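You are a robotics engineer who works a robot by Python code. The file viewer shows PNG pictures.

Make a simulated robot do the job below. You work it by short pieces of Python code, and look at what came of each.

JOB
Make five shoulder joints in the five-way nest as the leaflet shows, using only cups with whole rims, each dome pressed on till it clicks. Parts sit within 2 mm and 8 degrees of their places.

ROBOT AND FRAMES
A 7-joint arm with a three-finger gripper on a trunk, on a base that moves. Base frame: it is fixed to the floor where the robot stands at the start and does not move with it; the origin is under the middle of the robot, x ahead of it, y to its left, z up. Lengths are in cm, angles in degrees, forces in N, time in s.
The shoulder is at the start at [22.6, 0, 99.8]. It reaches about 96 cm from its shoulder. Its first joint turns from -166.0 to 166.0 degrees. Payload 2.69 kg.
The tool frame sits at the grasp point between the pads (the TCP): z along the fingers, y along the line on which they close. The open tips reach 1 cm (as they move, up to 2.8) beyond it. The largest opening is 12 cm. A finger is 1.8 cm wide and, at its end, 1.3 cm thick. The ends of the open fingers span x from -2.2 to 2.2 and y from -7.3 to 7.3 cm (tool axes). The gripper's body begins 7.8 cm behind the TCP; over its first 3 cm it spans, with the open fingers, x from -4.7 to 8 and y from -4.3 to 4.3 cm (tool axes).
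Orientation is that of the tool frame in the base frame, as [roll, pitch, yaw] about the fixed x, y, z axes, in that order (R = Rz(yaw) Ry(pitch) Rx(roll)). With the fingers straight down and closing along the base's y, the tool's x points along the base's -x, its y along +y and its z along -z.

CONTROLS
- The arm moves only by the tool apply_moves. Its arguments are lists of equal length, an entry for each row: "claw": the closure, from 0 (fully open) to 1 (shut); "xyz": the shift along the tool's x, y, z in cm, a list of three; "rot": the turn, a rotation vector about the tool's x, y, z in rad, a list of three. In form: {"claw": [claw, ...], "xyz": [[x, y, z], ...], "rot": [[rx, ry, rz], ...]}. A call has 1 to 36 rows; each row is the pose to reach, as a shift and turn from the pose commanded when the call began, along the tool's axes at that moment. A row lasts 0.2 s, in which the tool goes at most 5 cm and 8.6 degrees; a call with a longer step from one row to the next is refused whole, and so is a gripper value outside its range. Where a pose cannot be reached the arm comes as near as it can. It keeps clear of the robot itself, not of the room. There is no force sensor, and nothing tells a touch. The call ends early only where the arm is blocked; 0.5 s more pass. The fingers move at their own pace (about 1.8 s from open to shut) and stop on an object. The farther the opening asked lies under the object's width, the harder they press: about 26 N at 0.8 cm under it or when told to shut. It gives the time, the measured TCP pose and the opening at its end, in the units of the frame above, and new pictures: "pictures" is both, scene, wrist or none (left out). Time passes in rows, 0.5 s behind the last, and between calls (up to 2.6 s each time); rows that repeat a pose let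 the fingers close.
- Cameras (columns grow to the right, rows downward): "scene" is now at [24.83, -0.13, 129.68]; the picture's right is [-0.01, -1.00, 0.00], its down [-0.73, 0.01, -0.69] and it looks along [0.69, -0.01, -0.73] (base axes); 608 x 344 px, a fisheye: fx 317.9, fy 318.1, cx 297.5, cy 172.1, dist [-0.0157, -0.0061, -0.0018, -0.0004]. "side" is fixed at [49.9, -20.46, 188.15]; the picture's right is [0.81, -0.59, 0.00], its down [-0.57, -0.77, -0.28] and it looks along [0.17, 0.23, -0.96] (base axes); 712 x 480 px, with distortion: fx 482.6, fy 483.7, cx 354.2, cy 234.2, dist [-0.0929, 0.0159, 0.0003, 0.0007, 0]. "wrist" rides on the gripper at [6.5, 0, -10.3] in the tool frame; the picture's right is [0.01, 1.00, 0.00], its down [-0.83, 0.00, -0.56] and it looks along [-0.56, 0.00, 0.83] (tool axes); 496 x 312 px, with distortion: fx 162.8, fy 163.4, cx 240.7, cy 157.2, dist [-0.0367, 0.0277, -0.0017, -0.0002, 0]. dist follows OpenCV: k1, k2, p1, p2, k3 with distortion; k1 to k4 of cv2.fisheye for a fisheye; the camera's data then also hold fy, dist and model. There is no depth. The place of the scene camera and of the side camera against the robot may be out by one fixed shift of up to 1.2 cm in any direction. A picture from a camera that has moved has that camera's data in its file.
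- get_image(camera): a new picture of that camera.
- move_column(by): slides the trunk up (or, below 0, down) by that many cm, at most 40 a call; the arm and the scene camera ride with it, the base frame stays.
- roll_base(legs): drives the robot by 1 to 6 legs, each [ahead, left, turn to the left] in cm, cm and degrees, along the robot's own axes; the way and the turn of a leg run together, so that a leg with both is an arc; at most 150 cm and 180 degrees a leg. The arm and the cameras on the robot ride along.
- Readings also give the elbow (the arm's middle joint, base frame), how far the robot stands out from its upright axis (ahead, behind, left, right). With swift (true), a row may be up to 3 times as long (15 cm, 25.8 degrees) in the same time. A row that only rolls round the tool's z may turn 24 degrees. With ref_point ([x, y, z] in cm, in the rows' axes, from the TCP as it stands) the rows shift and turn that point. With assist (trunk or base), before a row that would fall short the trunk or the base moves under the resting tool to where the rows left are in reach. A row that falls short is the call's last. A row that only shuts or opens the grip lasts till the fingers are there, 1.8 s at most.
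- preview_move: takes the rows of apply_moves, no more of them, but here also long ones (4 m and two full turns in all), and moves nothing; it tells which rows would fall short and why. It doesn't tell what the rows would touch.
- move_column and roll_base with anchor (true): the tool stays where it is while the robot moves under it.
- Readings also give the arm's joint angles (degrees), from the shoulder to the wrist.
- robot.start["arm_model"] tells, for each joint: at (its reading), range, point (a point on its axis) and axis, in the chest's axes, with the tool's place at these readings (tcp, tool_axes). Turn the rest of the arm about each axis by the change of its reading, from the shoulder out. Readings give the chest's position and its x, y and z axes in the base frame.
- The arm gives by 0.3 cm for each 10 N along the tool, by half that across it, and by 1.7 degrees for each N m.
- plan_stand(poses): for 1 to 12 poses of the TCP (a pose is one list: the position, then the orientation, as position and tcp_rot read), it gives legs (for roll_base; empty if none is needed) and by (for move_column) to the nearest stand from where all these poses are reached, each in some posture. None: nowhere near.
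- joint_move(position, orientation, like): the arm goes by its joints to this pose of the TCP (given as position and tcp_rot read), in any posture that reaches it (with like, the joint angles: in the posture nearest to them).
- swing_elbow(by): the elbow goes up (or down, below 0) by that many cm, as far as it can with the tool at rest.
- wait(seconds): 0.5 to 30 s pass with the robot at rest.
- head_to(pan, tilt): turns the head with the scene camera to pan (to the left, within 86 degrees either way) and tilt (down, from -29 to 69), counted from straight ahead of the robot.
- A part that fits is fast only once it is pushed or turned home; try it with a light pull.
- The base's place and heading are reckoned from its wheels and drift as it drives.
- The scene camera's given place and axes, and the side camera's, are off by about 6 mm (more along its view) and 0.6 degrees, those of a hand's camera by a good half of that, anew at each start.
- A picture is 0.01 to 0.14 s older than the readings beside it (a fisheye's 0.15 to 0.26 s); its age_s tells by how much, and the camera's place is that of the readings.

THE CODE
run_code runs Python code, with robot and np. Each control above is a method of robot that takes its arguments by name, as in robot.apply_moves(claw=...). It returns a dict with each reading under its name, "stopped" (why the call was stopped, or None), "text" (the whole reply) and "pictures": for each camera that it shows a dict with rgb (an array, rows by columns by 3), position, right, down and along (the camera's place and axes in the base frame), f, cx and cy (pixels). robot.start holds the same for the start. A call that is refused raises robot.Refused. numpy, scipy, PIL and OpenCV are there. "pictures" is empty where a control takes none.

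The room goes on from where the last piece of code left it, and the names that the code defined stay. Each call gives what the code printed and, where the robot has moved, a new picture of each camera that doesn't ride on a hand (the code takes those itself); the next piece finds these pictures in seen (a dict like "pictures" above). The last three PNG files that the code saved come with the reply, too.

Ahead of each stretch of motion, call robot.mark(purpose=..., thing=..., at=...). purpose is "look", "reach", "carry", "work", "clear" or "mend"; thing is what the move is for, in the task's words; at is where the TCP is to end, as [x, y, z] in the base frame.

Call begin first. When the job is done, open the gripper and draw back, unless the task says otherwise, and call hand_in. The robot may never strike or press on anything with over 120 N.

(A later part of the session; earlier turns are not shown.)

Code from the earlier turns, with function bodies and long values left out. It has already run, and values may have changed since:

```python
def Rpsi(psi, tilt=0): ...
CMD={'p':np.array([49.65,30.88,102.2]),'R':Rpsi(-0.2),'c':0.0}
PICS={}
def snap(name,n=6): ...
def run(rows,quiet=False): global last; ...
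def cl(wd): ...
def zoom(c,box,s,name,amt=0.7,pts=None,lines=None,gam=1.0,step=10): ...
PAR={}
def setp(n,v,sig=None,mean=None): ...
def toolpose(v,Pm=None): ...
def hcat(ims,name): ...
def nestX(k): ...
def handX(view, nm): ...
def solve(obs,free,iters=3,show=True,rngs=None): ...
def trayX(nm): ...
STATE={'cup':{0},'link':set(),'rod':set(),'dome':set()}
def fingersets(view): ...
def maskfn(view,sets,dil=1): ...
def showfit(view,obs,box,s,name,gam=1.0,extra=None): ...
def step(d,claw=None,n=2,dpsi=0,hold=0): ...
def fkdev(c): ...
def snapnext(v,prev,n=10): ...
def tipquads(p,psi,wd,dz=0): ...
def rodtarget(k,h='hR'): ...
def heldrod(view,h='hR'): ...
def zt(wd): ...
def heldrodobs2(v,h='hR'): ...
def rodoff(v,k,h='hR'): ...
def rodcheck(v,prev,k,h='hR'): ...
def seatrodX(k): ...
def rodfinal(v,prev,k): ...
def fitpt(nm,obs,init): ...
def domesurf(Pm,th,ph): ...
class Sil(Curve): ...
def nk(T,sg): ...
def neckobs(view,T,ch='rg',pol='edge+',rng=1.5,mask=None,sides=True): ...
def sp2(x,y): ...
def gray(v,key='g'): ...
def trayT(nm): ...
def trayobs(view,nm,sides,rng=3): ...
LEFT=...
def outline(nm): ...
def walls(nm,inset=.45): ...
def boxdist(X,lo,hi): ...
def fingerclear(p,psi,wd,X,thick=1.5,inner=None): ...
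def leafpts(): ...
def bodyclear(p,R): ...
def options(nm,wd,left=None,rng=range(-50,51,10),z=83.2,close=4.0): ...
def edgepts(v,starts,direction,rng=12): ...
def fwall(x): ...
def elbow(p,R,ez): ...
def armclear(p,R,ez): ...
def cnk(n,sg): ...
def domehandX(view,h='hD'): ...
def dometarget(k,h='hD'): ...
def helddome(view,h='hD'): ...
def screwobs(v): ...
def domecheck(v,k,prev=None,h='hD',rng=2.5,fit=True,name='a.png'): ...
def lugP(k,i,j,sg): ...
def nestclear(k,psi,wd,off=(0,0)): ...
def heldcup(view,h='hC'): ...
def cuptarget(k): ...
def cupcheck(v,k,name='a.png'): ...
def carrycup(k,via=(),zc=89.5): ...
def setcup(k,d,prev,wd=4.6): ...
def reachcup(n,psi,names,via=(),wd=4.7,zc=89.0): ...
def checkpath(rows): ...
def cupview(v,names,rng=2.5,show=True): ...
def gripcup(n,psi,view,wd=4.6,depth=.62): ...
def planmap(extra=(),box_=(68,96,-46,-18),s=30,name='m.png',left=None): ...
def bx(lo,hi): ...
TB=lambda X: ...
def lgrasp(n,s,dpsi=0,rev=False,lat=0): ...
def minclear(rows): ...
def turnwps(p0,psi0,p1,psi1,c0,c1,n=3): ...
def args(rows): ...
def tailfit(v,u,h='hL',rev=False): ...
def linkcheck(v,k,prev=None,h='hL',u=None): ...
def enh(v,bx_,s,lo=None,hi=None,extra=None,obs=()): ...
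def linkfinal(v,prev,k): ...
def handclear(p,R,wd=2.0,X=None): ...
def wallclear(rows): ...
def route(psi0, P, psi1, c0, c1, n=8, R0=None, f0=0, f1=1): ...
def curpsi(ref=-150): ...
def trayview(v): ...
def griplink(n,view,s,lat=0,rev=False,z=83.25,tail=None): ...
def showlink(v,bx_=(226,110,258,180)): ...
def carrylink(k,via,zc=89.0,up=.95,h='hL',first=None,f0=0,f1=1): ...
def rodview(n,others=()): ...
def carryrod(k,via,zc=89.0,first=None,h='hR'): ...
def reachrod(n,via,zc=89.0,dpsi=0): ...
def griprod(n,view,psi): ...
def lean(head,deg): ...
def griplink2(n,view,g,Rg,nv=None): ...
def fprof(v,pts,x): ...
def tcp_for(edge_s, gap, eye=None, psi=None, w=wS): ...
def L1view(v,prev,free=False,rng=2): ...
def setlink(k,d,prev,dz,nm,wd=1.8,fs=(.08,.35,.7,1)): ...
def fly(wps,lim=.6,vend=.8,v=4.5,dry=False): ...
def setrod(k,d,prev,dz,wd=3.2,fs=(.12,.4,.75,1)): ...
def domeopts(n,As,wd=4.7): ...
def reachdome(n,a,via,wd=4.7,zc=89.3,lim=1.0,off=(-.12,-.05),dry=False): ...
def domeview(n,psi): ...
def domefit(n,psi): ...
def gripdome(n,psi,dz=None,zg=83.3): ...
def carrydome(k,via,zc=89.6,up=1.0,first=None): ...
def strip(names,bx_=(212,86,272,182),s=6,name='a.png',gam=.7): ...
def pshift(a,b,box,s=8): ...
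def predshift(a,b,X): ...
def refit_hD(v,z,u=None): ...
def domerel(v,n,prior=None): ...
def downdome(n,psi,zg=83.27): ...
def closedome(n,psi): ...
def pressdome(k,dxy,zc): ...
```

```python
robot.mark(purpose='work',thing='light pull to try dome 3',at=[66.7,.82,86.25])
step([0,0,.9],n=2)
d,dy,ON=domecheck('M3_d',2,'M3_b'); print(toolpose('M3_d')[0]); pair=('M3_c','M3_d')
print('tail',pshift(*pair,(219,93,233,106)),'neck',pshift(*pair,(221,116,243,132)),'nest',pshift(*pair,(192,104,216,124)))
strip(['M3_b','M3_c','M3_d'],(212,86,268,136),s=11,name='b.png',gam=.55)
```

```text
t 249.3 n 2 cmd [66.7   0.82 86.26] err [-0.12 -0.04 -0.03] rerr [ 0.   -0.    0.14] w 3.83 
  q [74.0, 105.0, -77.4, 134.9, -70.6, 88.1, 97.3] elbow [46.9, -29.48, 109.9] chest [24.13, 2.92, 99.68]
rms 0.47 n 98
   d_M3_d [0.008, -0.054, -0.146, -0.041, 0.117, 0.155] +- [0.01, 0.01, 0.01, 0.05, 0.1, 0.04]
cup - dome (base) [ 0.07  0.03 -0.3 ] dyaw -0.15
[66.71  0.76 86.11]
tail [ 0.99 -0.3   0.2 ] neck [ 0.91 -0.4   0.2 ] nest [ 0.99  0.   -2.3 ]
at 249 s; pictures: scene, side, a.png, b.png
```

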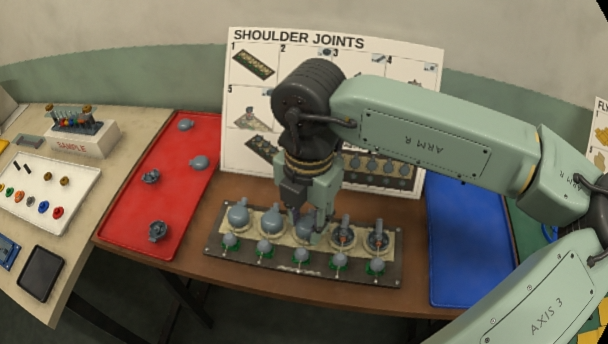

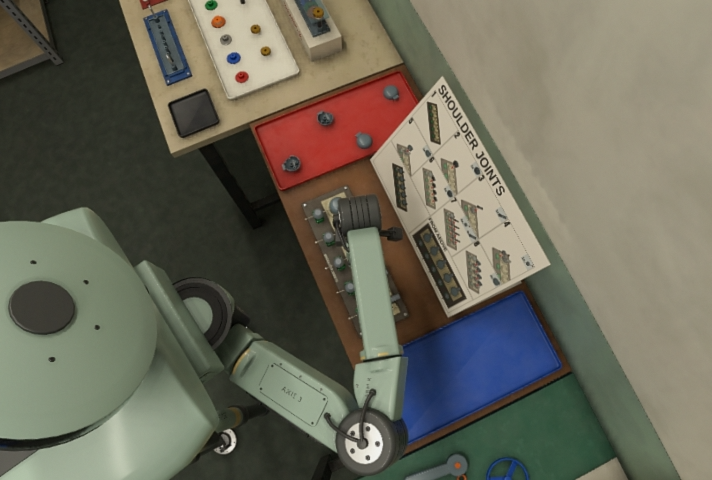

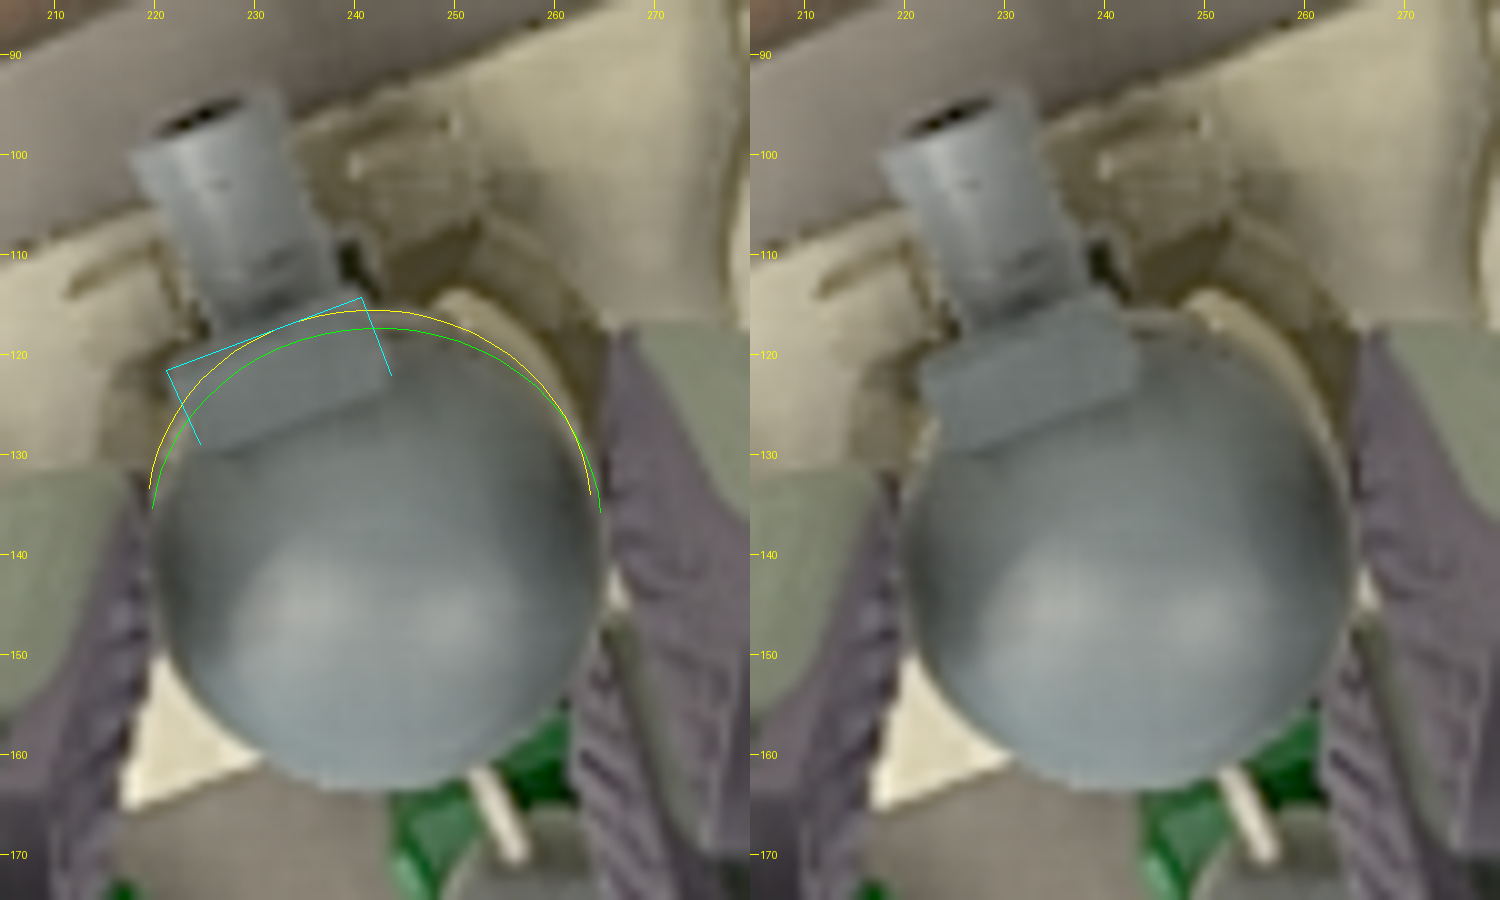

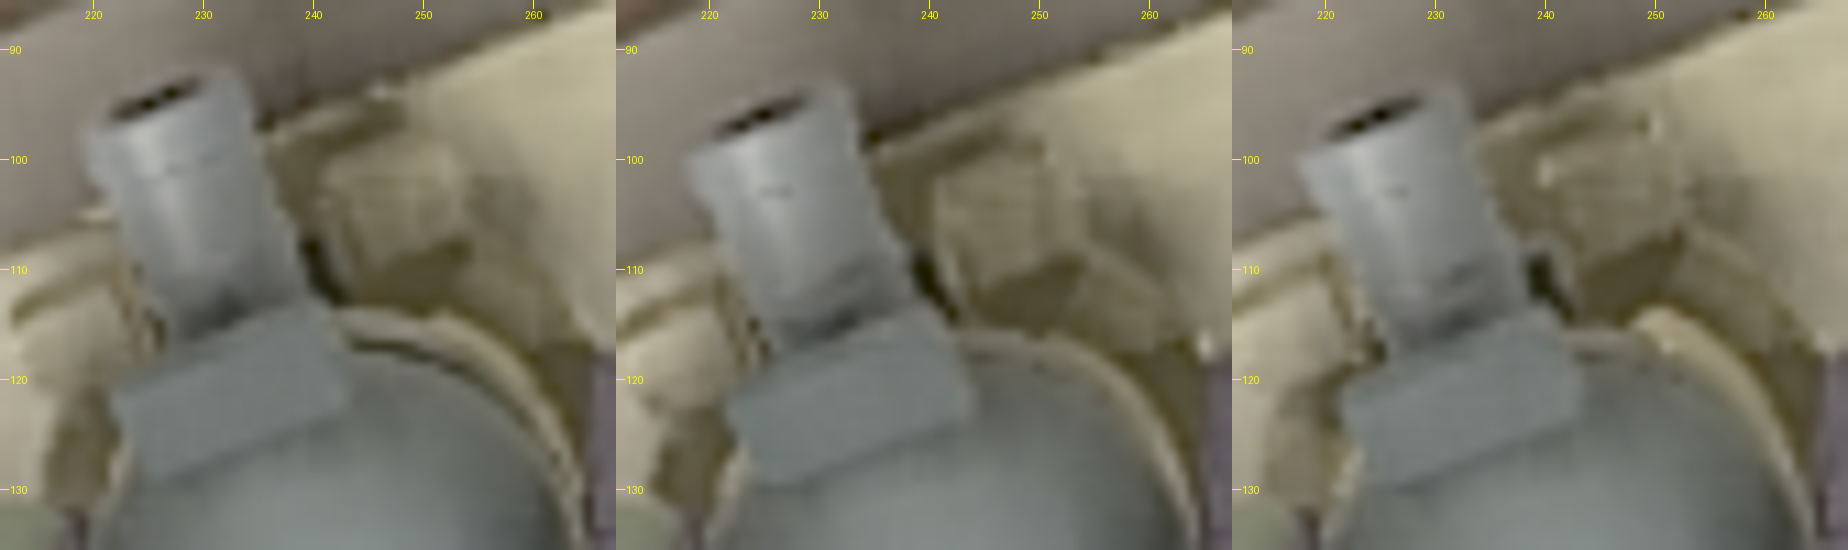

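```python
setp('hD',[-.07,.015,-2.82,0,0,201.3],[.1,.03,.04,1,1,3])
def offnest(v,k): 
    e=handX(v,'hD')(PAR,[0,0,0])[0]-nestX(k)(PAR,[0,0,0])[0]; return np.round(e,3)
print(offnest('M3_d',2))
robot.mark(purpose='work',thing='set joint 3 back in its pocket',at=[66.8,.75,85.75])
step([.06,-.03,-.53],n=2)
d,dy,ON=domecheck('M3_e',2,'M3_d'); print(toolpose('M3_e')[0],offnest('M3_e',2))
```

```text
[-0.13  0.05 83.29]
t 249.9 n 2 cmd [66.76  0.79 85.73] err [-0.12  0.18  0.18] rerr [-0.06 -0.08  0.14] w 3.83 
  q [73.9, 104.9, -78.1, 135.1, -71.3, 87.7, 97.4] elbow [47.07, -29.59, 109.47] chest [24.11, 2.93, 99.7]
rms 0.52 n 95
   d_M3_e [-0.011, -0.025, 0.045, -0.113, 0.05, 0.181] +- [0.01, 0.01, 0.01, 0.05, 0.09, 0.04]
cup - dome (base) [ 0.05 -0.   -0.04] dyaw -0.18
[66.75  0.76 85.77] [-0.09  0.05 82.95]
at 250 s; pictures: scene, side, a.png
```

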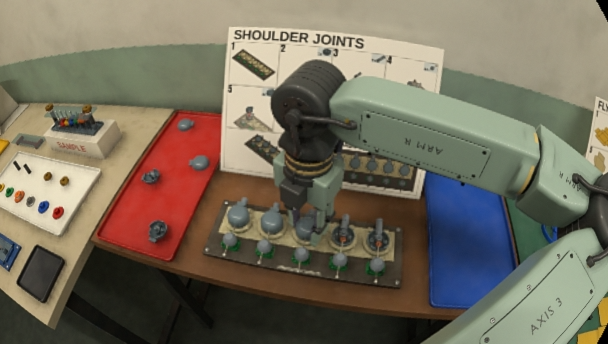

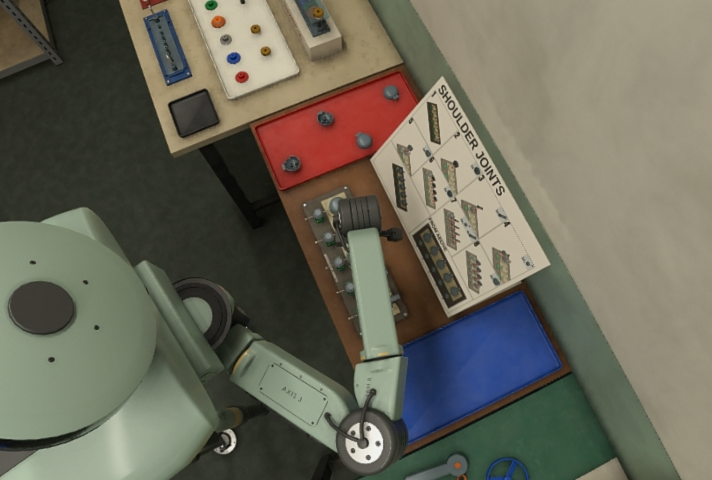

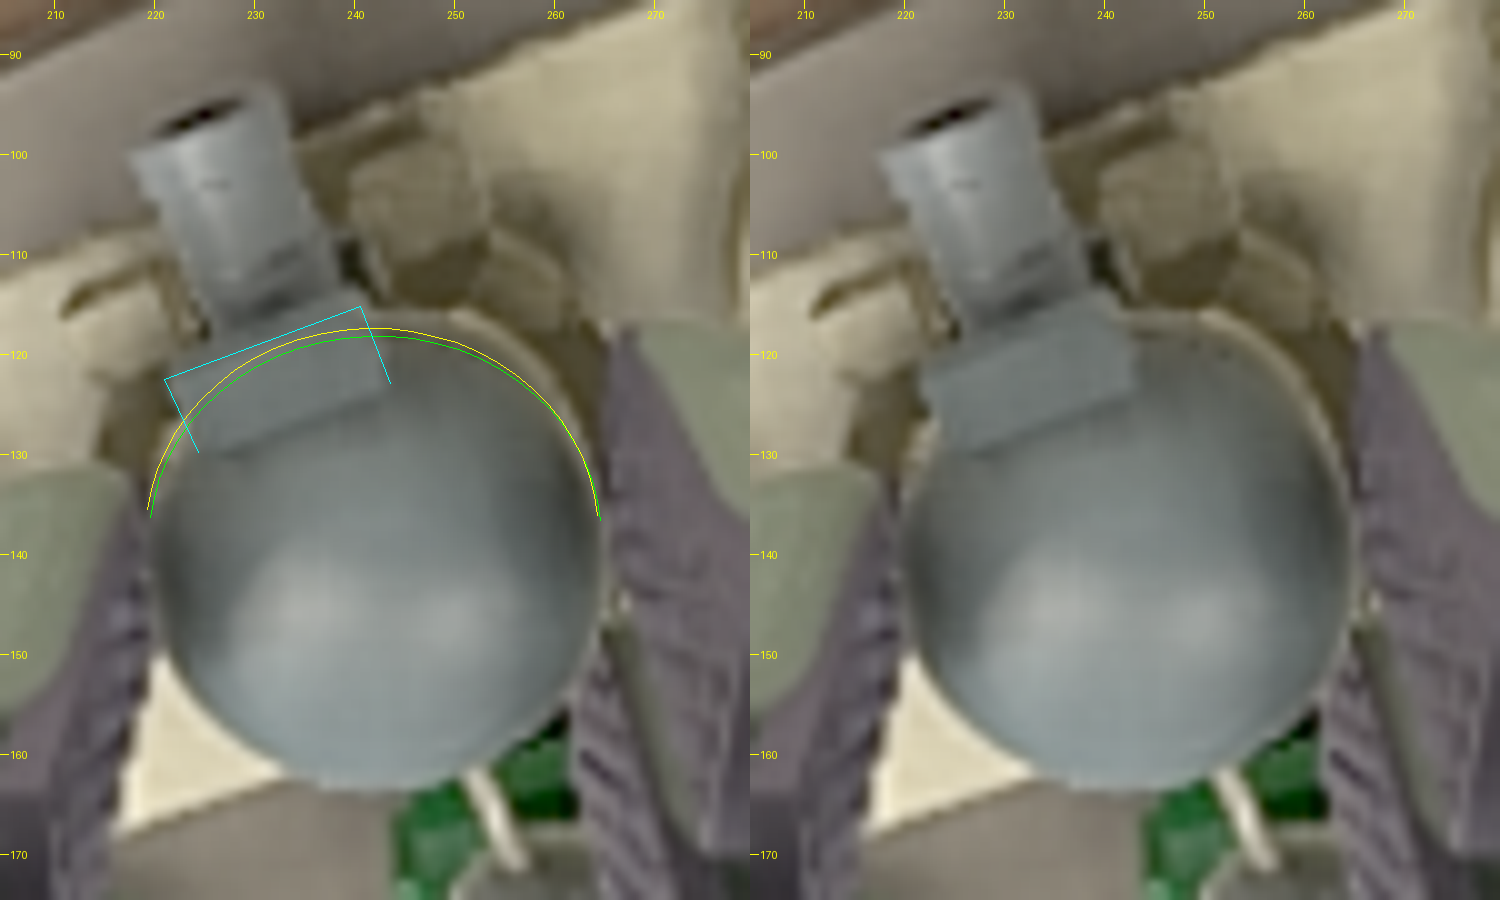

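```python
p=CMD['p']+[.06,-.03,-.02]; R=CMD['R'].copy(); c=CMD['c']
robot.mark(purpose='clear',thing='joint 3',at=[66.8,.75,85.75])
run([(p,R,c),(p,R,c),(p,R,cl(4.7))]); STATE['dome'].add(2)
snapnext('M3_f','M3_e'); pair=('M3_e','M3_f')
print('tail',pshift(*pair,(219,93,233,106)),'neck',pshift(*pair,(221,116,243,132)),'nest',pshift(*pair,(192,104,212,122)))
strip(['M3_e','M3_f'],(190,80,300,200),s=7,name='a.png')
n='domea'
for a in (0,5):
    rows=reachdome(n,a,via=[(70,8),(79,22.5)],dry=True)
```

```text
t 250.8 n 3 cmd [66.82  0.76 85.71] err [-0.16  0.    0.02] rerr [-0.14 -0.02  0.14] w 4.67 
  q [73.9, 104.8, -78.2, 135.1, -71.3, 87.7, 97.4] elbow [47.07, -29.59, 109.47] chest [24.13, 2.93, 99.68]
tail [ 0.99 -0.2   0.3 ] neck [ 0.9 -0.3  0.4] nest [ 0.99 -0.5   0.5 ]
{'body': 3.4, 'back': 3.2, 'cam': 7.4, 'fing': 2.3, 'wrist': 6.1, 'drum': 9.1, 'arm': 10.2, 'bw': 14.9}
22 every row is in reach
{'body': 3.7, 'back': 3.1, 'cam': 7.6, 'fing': 2.5, 'wrist': 6.1, 'drum': 9.1, 'arm': 10.2, 'bw': 14.8}
22 every row is in reach
at 251 s; pictures: scene, side, a.png
```

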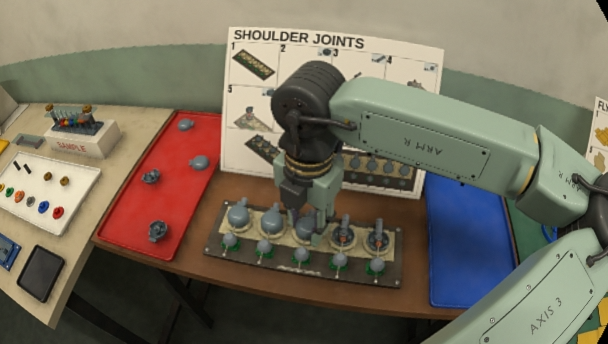

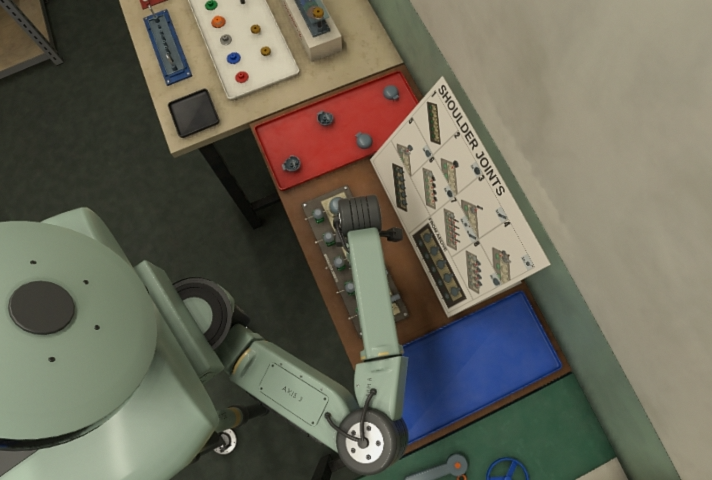

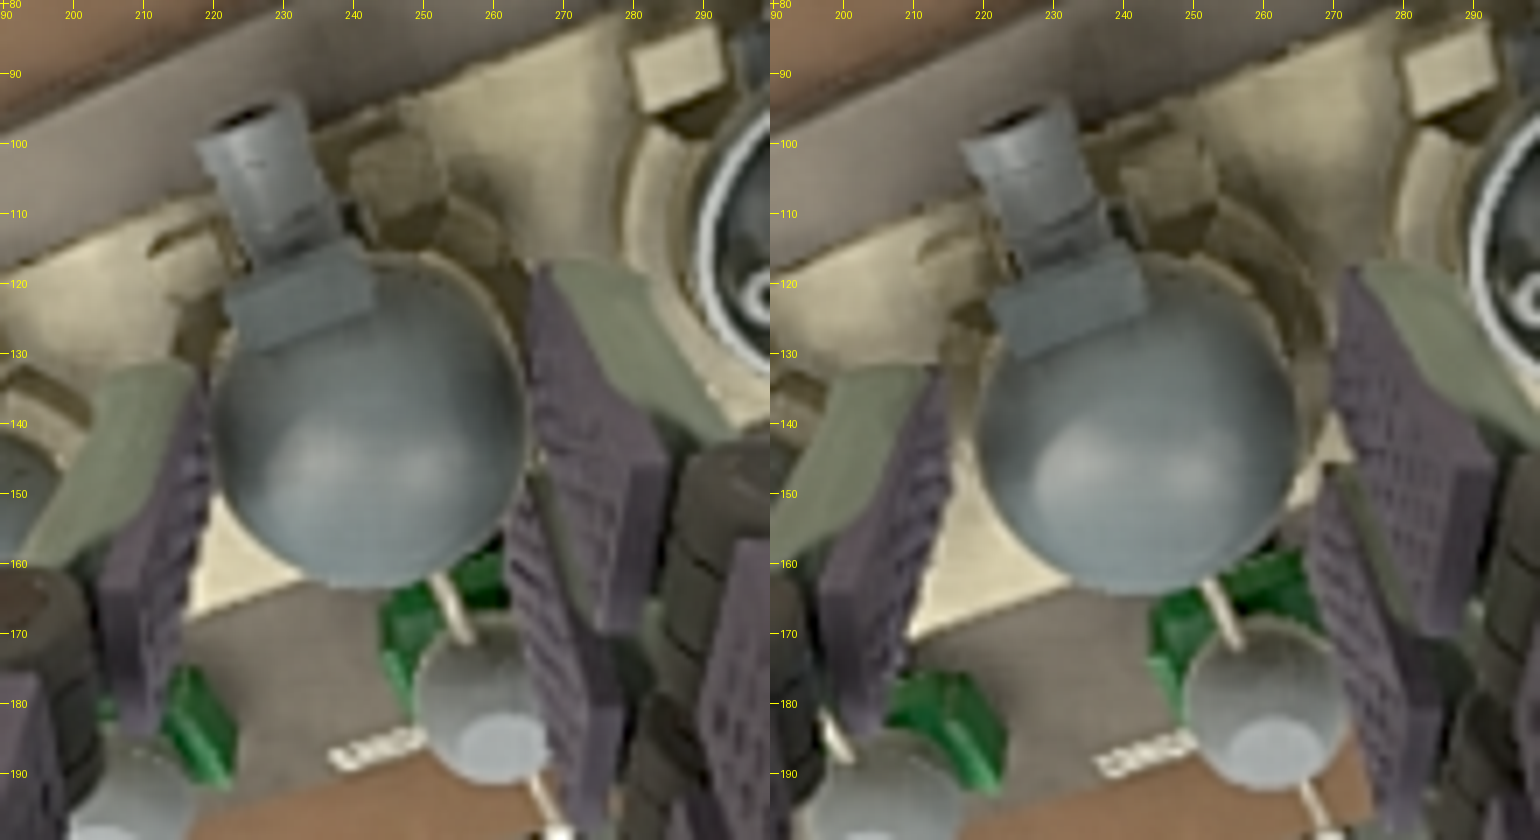

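```python
def reachdome2(n,a,via,wd=4.7,zc=89.3,lim=1.0,off=(-.1,-.12),dry=False,ref=-175):
    psi=PAR[n][2]-180+a; g=np.r_[PAR[n][:2],83.3]; hv=np.r_[g[:2]+off,85.7]; p0=CMD['p'].copy(); c0=CMD['c']; c1=c0 if abs(c0-cl(wd))<.03 else cl(wd)
    wps=route(curpsi(ref),[[p0[0],p0[1],zc-.3]]+[[q[0],q[1],zc] for q in via]+[[hv[0],hv[1],88.0]],psi,c0,c1,n=2)+[(hv,Rpsi(psi),c1)]
    if dry: return fly(wps,dry=True)
    robot.mark(purpose='reach',thing='dome',at=[float(x) for x in g]); fly(wps,lim=lim)
    v=n+'_h'; c=snap(v,12); f=fkdev(c); base=np.array([.12,-.15,0,-.2,.1,-.15]); setp('d_'+v,base+f,[.15,.15,.07,.25,.25,.25])
    m=maskfn(v,fingersets(v)); S=Sil(v,trayX(n),'edge+','rg',rng=4,mask=m,zmin=-1,thr=6); solve([S],['d_'+v])
    O,e=domerel(v,n); showfit(v,O,(130,30,360,220),6,'a.png',gam=.8,extra=tipquads(np.r_[PAR[n][:2],83.32],psi,PICS[v]['width'])); return psi
psi=reachdome2('domea',0,via=[(69.5,9),(78.5,23.3)],lim=2)
```

```text
{'body': 3.3, 'back': 3.1, 'cam': 7.4, 'fing': 2.7, 'wrist': 6.0, 'drum': 9.1, 'arm': 10.1, 'bw': 14.9}
22 every row is in reach
t 255.5 n 22 cmd [85.12 23.29 85.7 ] err [-0.02 -0.01  0.04] rerr [-0.31  0.06  0.2 ] w 4.67 
  q [23.5, 96.5, -82.7, 90.4, -83.5, 97.4, -30.2] elbow [68.19, -8.3, 104.46] chest [24.08, 2.96, 99.83]
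rms 0.4 n 40
   d_domea_h [0.054, 0.108, 0.238, -0.429, 0.067, 0.266] +- [0.02, 0.03, 0.04, 0.25, 0.25, 0.25]
rms 0.9 n 55
   d_domea_h [0.069, 0.022, 0.041, -0.448, 0.064, 0.265] +- [0.01, 0.01, 0.01, 0.1, 0.1, 0.1]
   domea [85.215, 23.413, 98.118] +- [0.0, 0.0, 0.38]
dome-TCP [0.03 0.1 ] tool [-0.09  0.04  0.  ] z 85.74
at 256 s; pictures: scene, side, a.png
```

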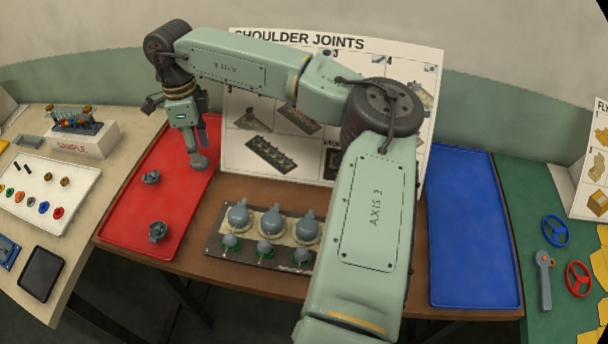

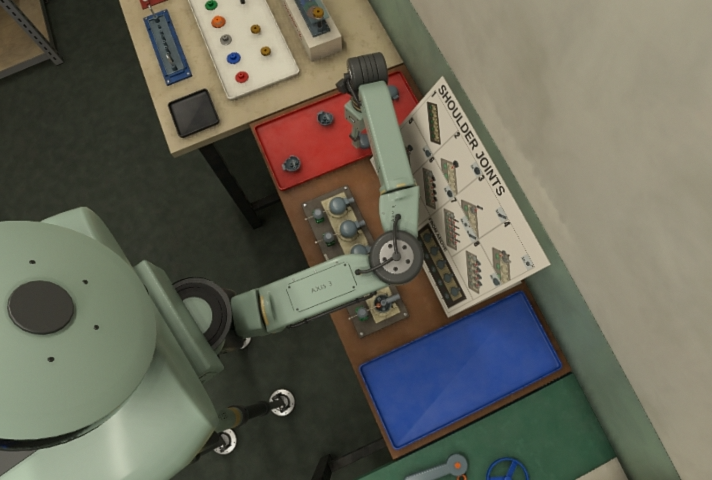

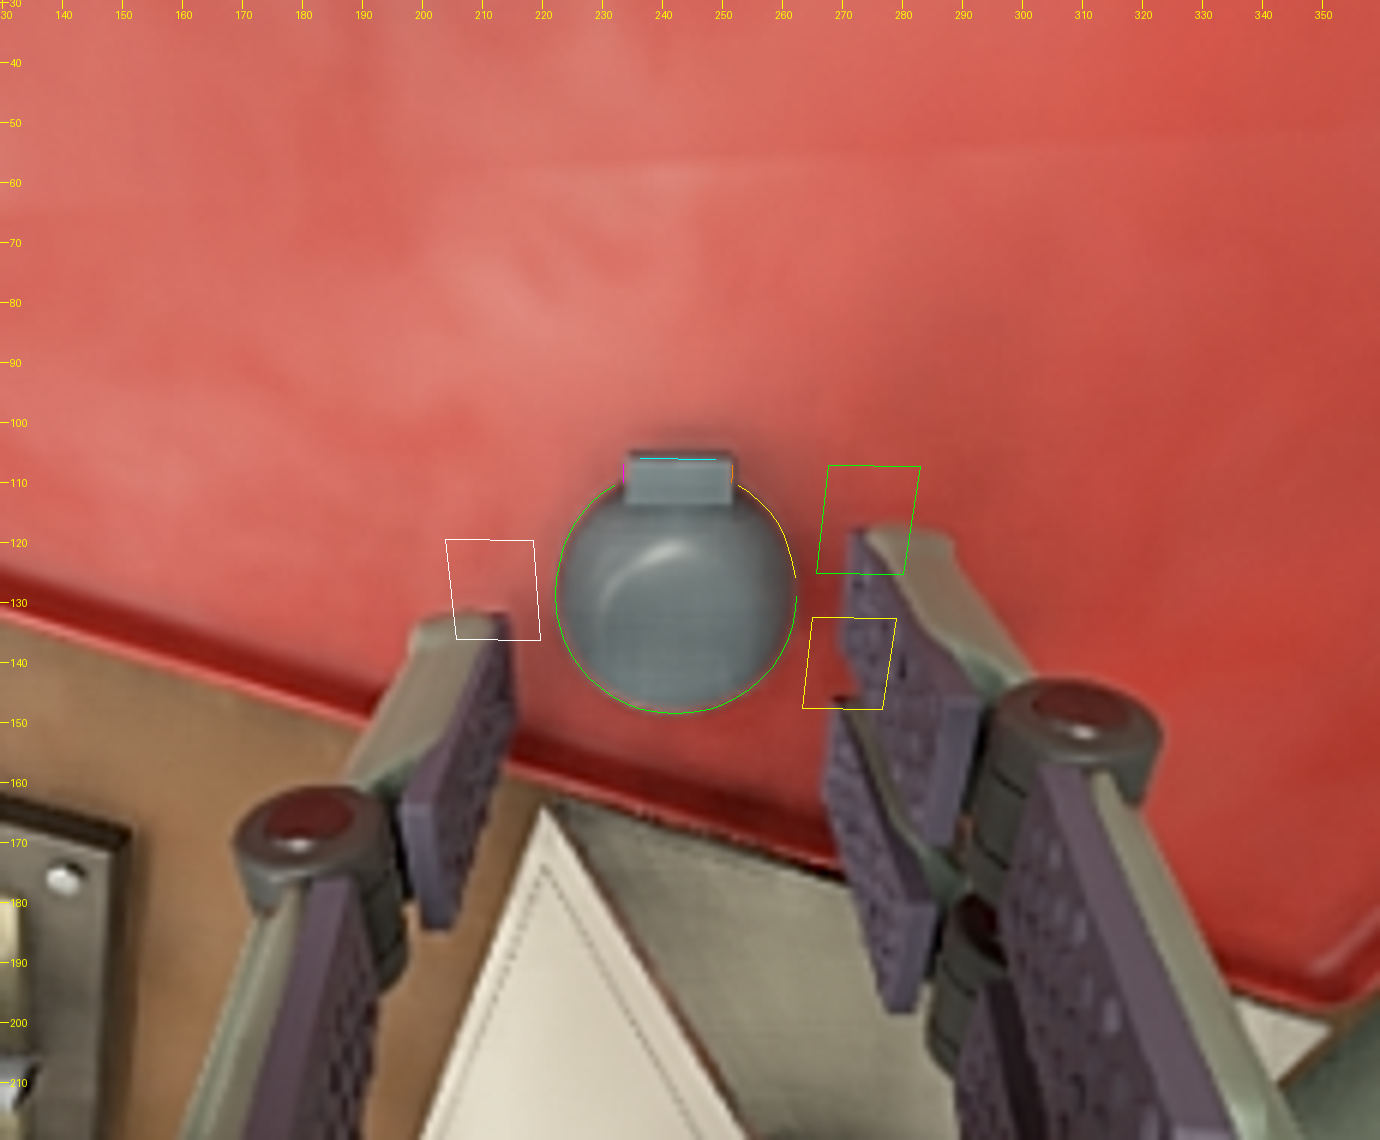

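```python
e=downdome('domea',psi,zg=83.25)
strip(['Dc_d','domeb_d','domea_d'],(208,105,278,172),s=9,name='b.png',gam=.8)
```

```text
rms 0.91 n 55
   d_domea_h [0.068, 0.024, 0.041, -0.466, 0.06, 0.265] +- [0.01, 0.01, 0.01, 0.1, 0.1, 0.1]
   domea [85.215, 23.413, 98.111] +- [0.0, 0.0, 0.38]
dome-TCP [0.03 0.1 ] tool [-0.09  0.04  0.  ] z 85.74
t 256.8 n 5 cmd [85.14 23.37 83.28] err [0.06 0.06 0.09] rerr [-0.28 -0.14  0.1 ] w 4.67 
  q [23.5, 94.8, -84.5, 91.0, -85.1, 95.5, -29.9] elbow [68.17, -8.34, 103.3] chest [24.08, 2.96, 99.83]
rms 1.03 n 55
   d_domea_d [0.088, 0.153, 0.059, -0.374, 0.103, 0.208] +- [0.01, 0.01, 0.01, 0.1, 0.1, 0.1]
   domea [85.215, 23.413, 97.706] +- [0.0, 0.0, 0.34]
dome-TCP [-0.01 -0.12] tool [ 0.11 -0.03  0.  ] z 83.34
at 257 s; pictures: scene, side, a.png, b.png
```

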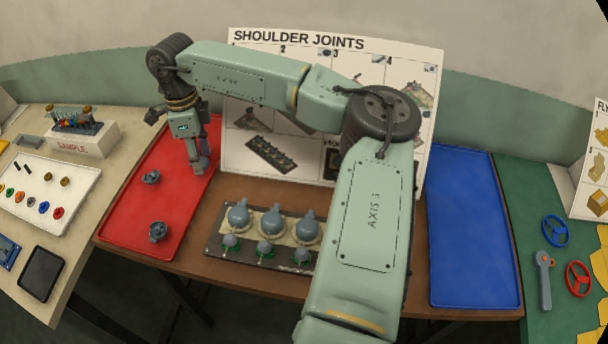

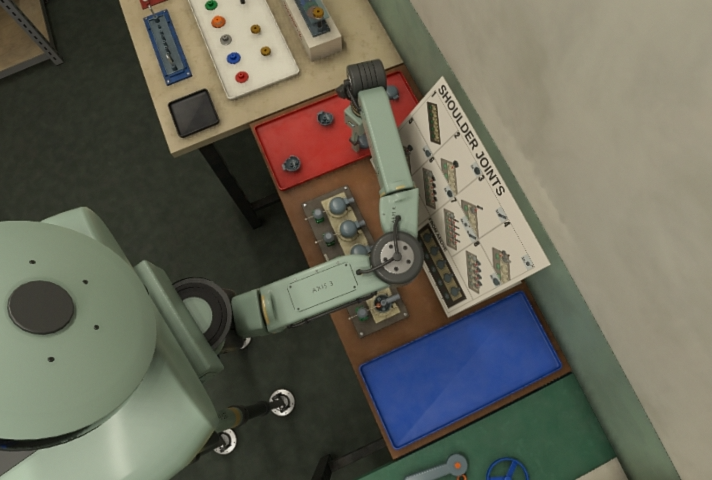

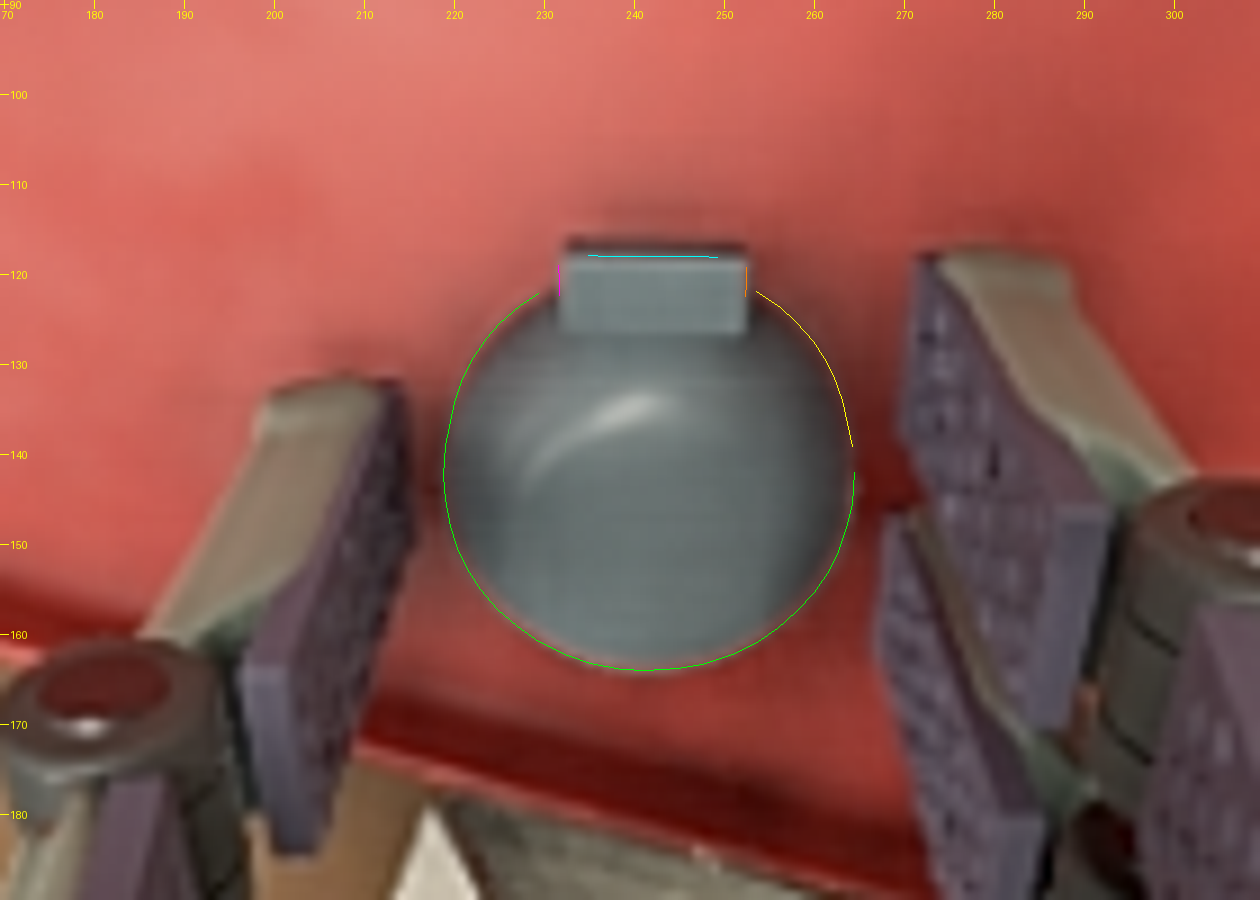

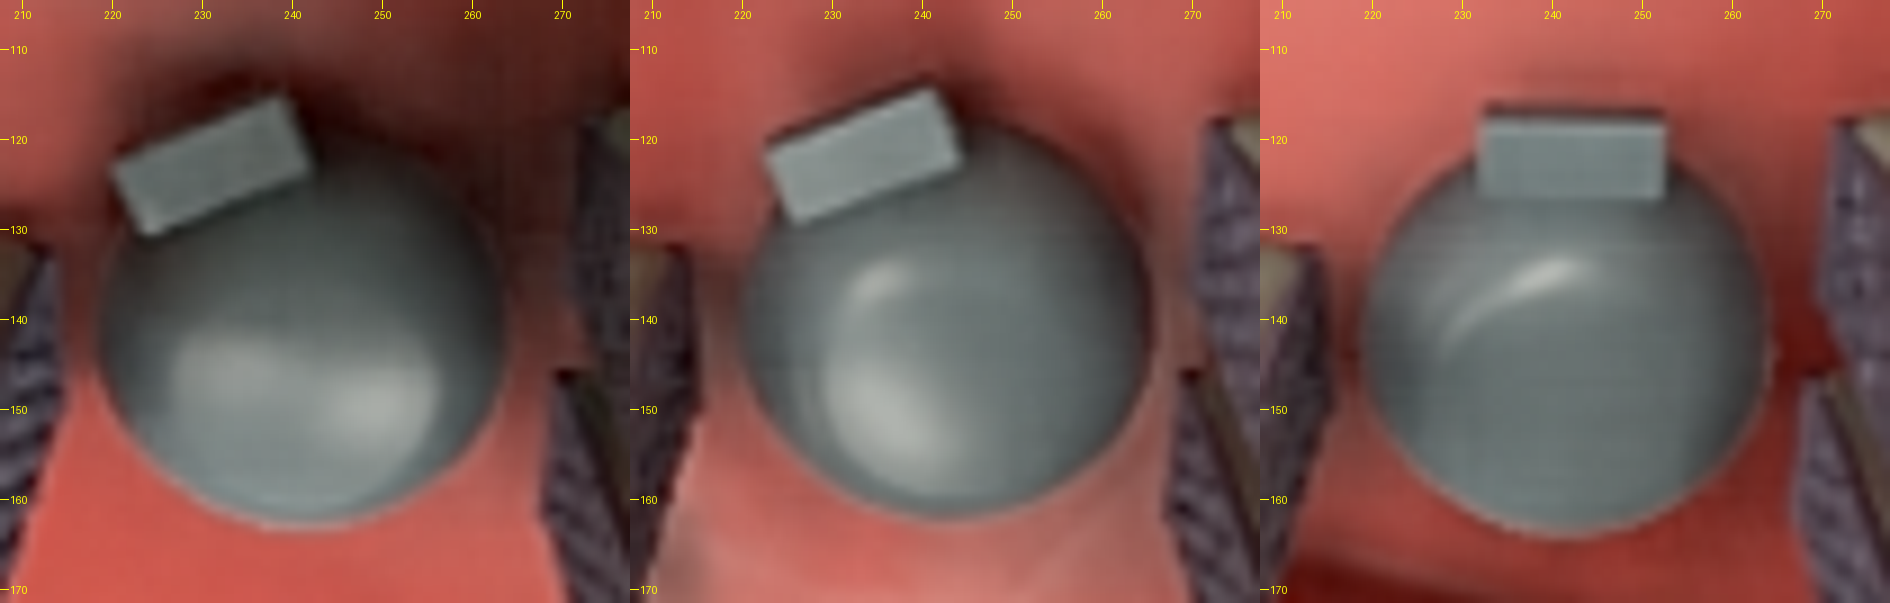

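```python
def closedome(n,psi,dp=None):
    w=n+'_d'; p=CMD['p'].copy(); R=CMD['R'].copy(); rows=[]
    if dp is not None: p=p+dp; rows=[(p,R,CMD['c'])]
    run(rows+[(p,R,cl(3.2))]); u=n+'_g'; snapnext(u,w,16); LEFT.discard(n)
    z=80.32-(PICS[u]['cmd_p'][2]+fkdev(PICS[u])[2])+.02
    setp('hD',[0,.025,z,0,0,(PAR[n][2]-psi)%360],[.15,.05,.005,.1,.1,3])
    T=domehandX(u); O=[Sil(u,T,'edge+','rg',rng=2,mask=maskfn(u,fingersets(u),0),zmin=-1,thr=6)]+neckobs(u,T,ch='g',pol='edge-',rng=2); solve(O,['hD'])
    hcat([showfit(u,O,(210,105,275,170),12,None,gam=.7),zoom(PICS[u],(210,105,275,170),12,None,gam=.7)],'a.png')
closedome('domea',psi,np.array([0,-.06,-.08]))
strip(['domed_g','domeb_g','domea_g'],(208,105,278,172),s=9,name='b.png',gam=.8)
```

```text
t 257.8 n 2 cmd [85.14 23.31 83.2 ] err [-0.05  0.11  0.04] rerr [ 0.  -0.   0.2] w 3.88 
  q [23.7, 94.8, -84.6, 91.1, -85.2, 95.4, -29.9] elbow [68.41, -8.32, 103.03] chest [24.08, 2.96, 99.83]
rms 1.56 n 44
   hD [0.051, 0.044, -2.918, -0.002, -0.011, 178.604] +- [0.01, 0.01, 0.0, 0.1, 0.1, 0.37]
at 258 s; pictures: scene, side, a.png, b.png
```

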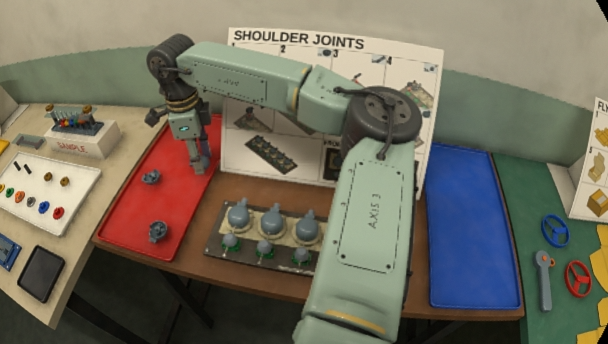

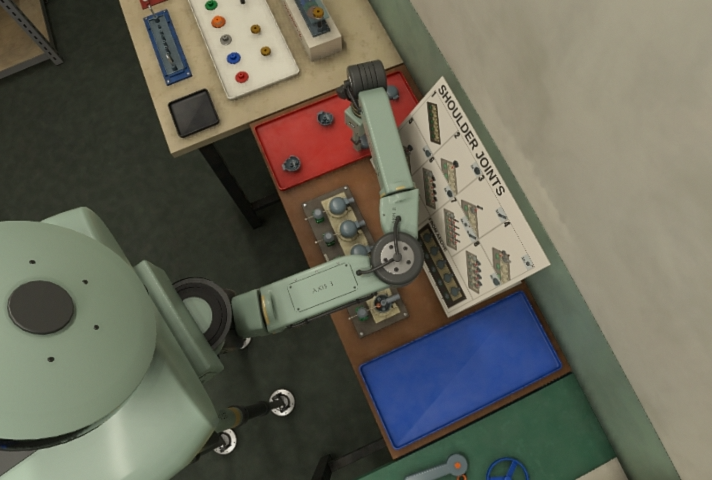

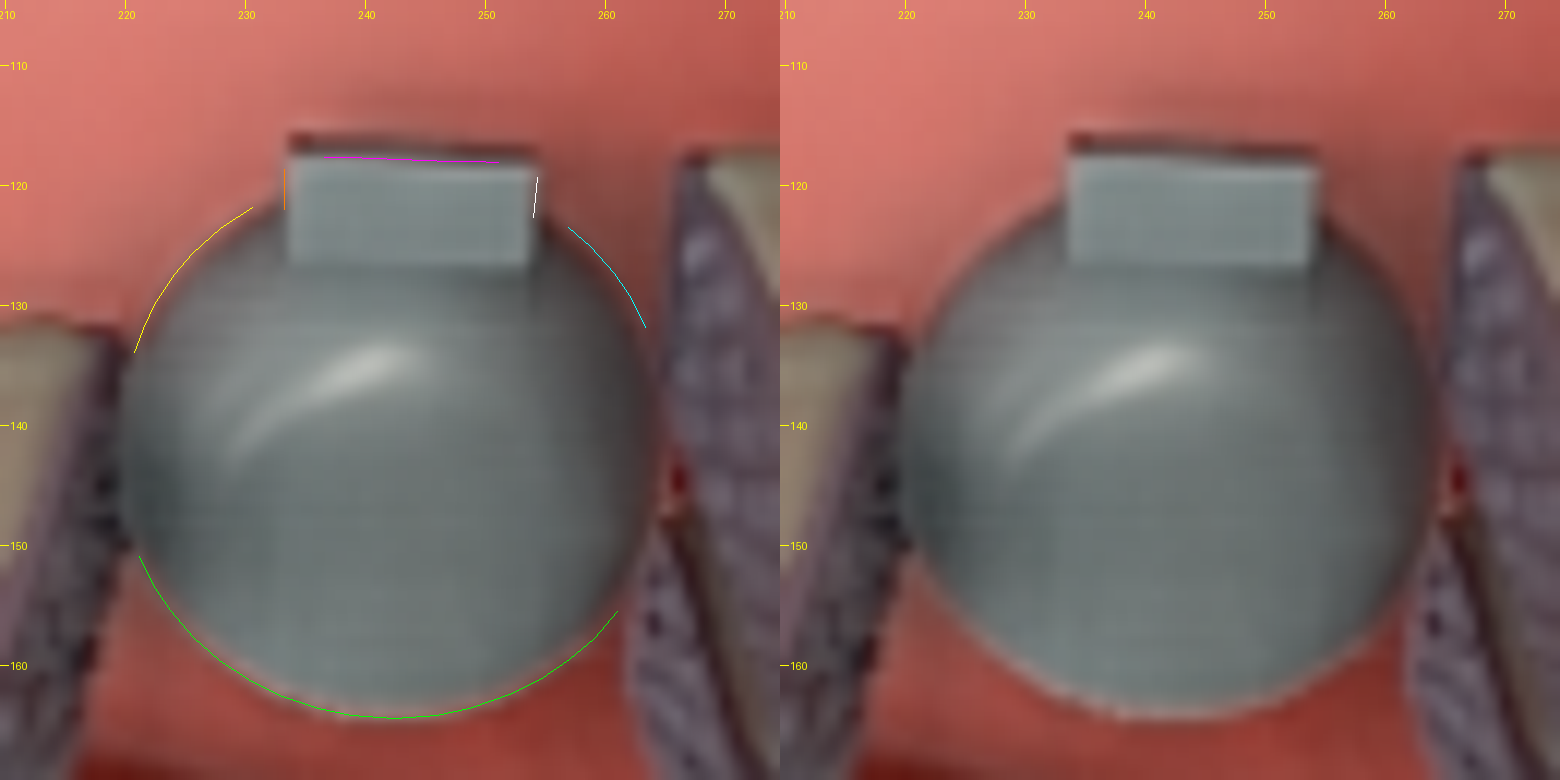

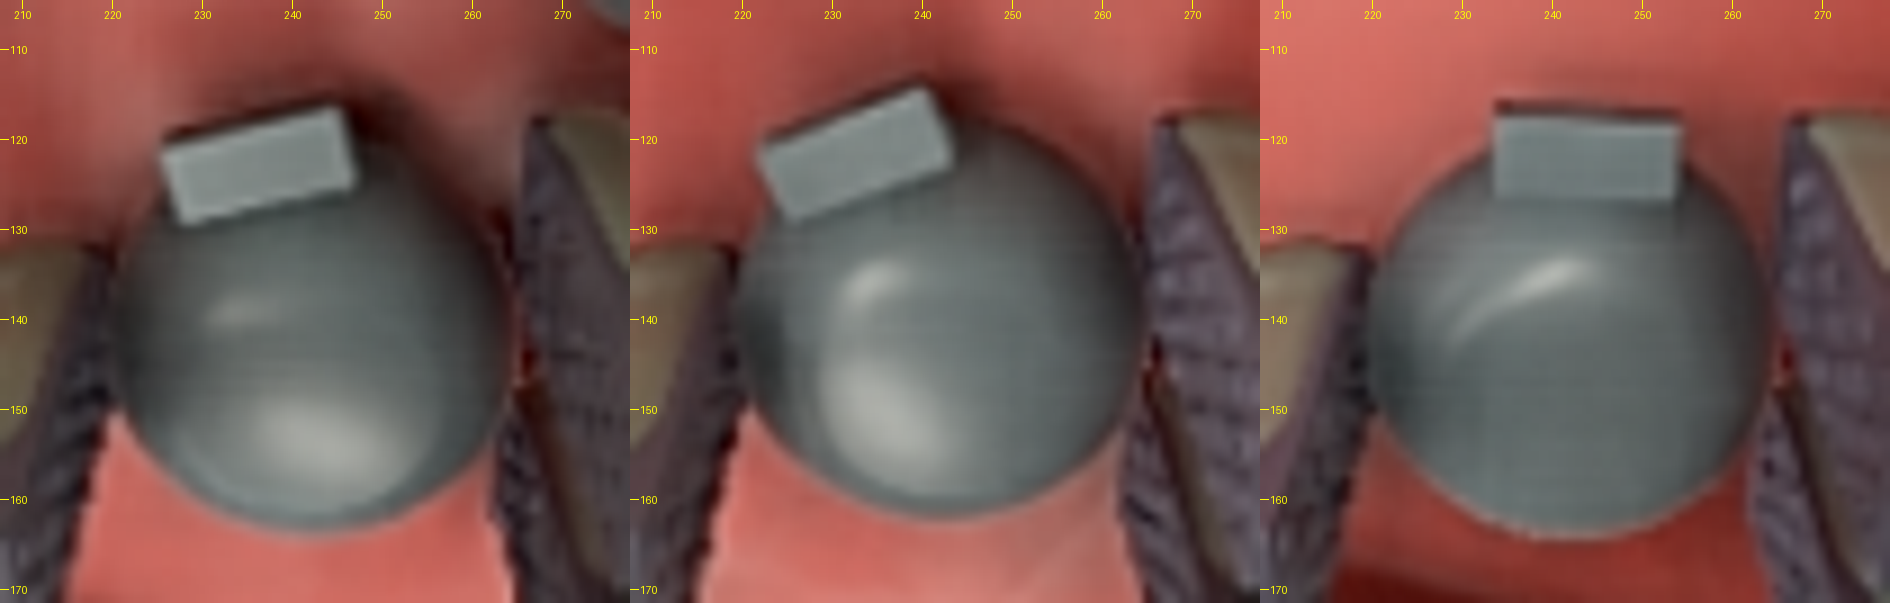

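```python
setp('hD',[.075,.03,-2.91,0,0,178.3],[.1,.03,.04,1,1,3])
p=CMD['p']
d,dyaw,ON=carrydome(3,via=[(78.5,23),(69,8)],first=[p[0],p[1]+.1,87.5])
```

```text
[65.59 -5.49 86.84] -189.84357665901155
{'body': 3.0, 'back': 2.4, 'cam': 6.8, 'fing': 3.0, 'wrist': 5.3, 'drum': 8.3, 'arm': 9.3, 'bw': 14.9}
19 every row is in reach
t 261.9 n 19 cmd [65.57 -5.41 86.84] err [-0.08  0.21  0.02] rerr [ 0.05 -0.31  0.44] w 3.88 
  q [83.6, 98.2, -74.2, 135.1, -73.2, 94.9, 62.6] elbow [41.03, -32.17, 106.35] chest [24.2, 3.04, 100.13]
rms 0.73 n 76
   d_M4_a [0.042, -0.151, -0.089, 0.341, -0.488, 0.184] +- [0.02, 0.02, 0.01, 0.1, 0.24, 0.08]
cup - dome (base) [-0.05  0.05 -0.91] dyaw -0.18
at 262 s; pictures: scene, side, a.png
```

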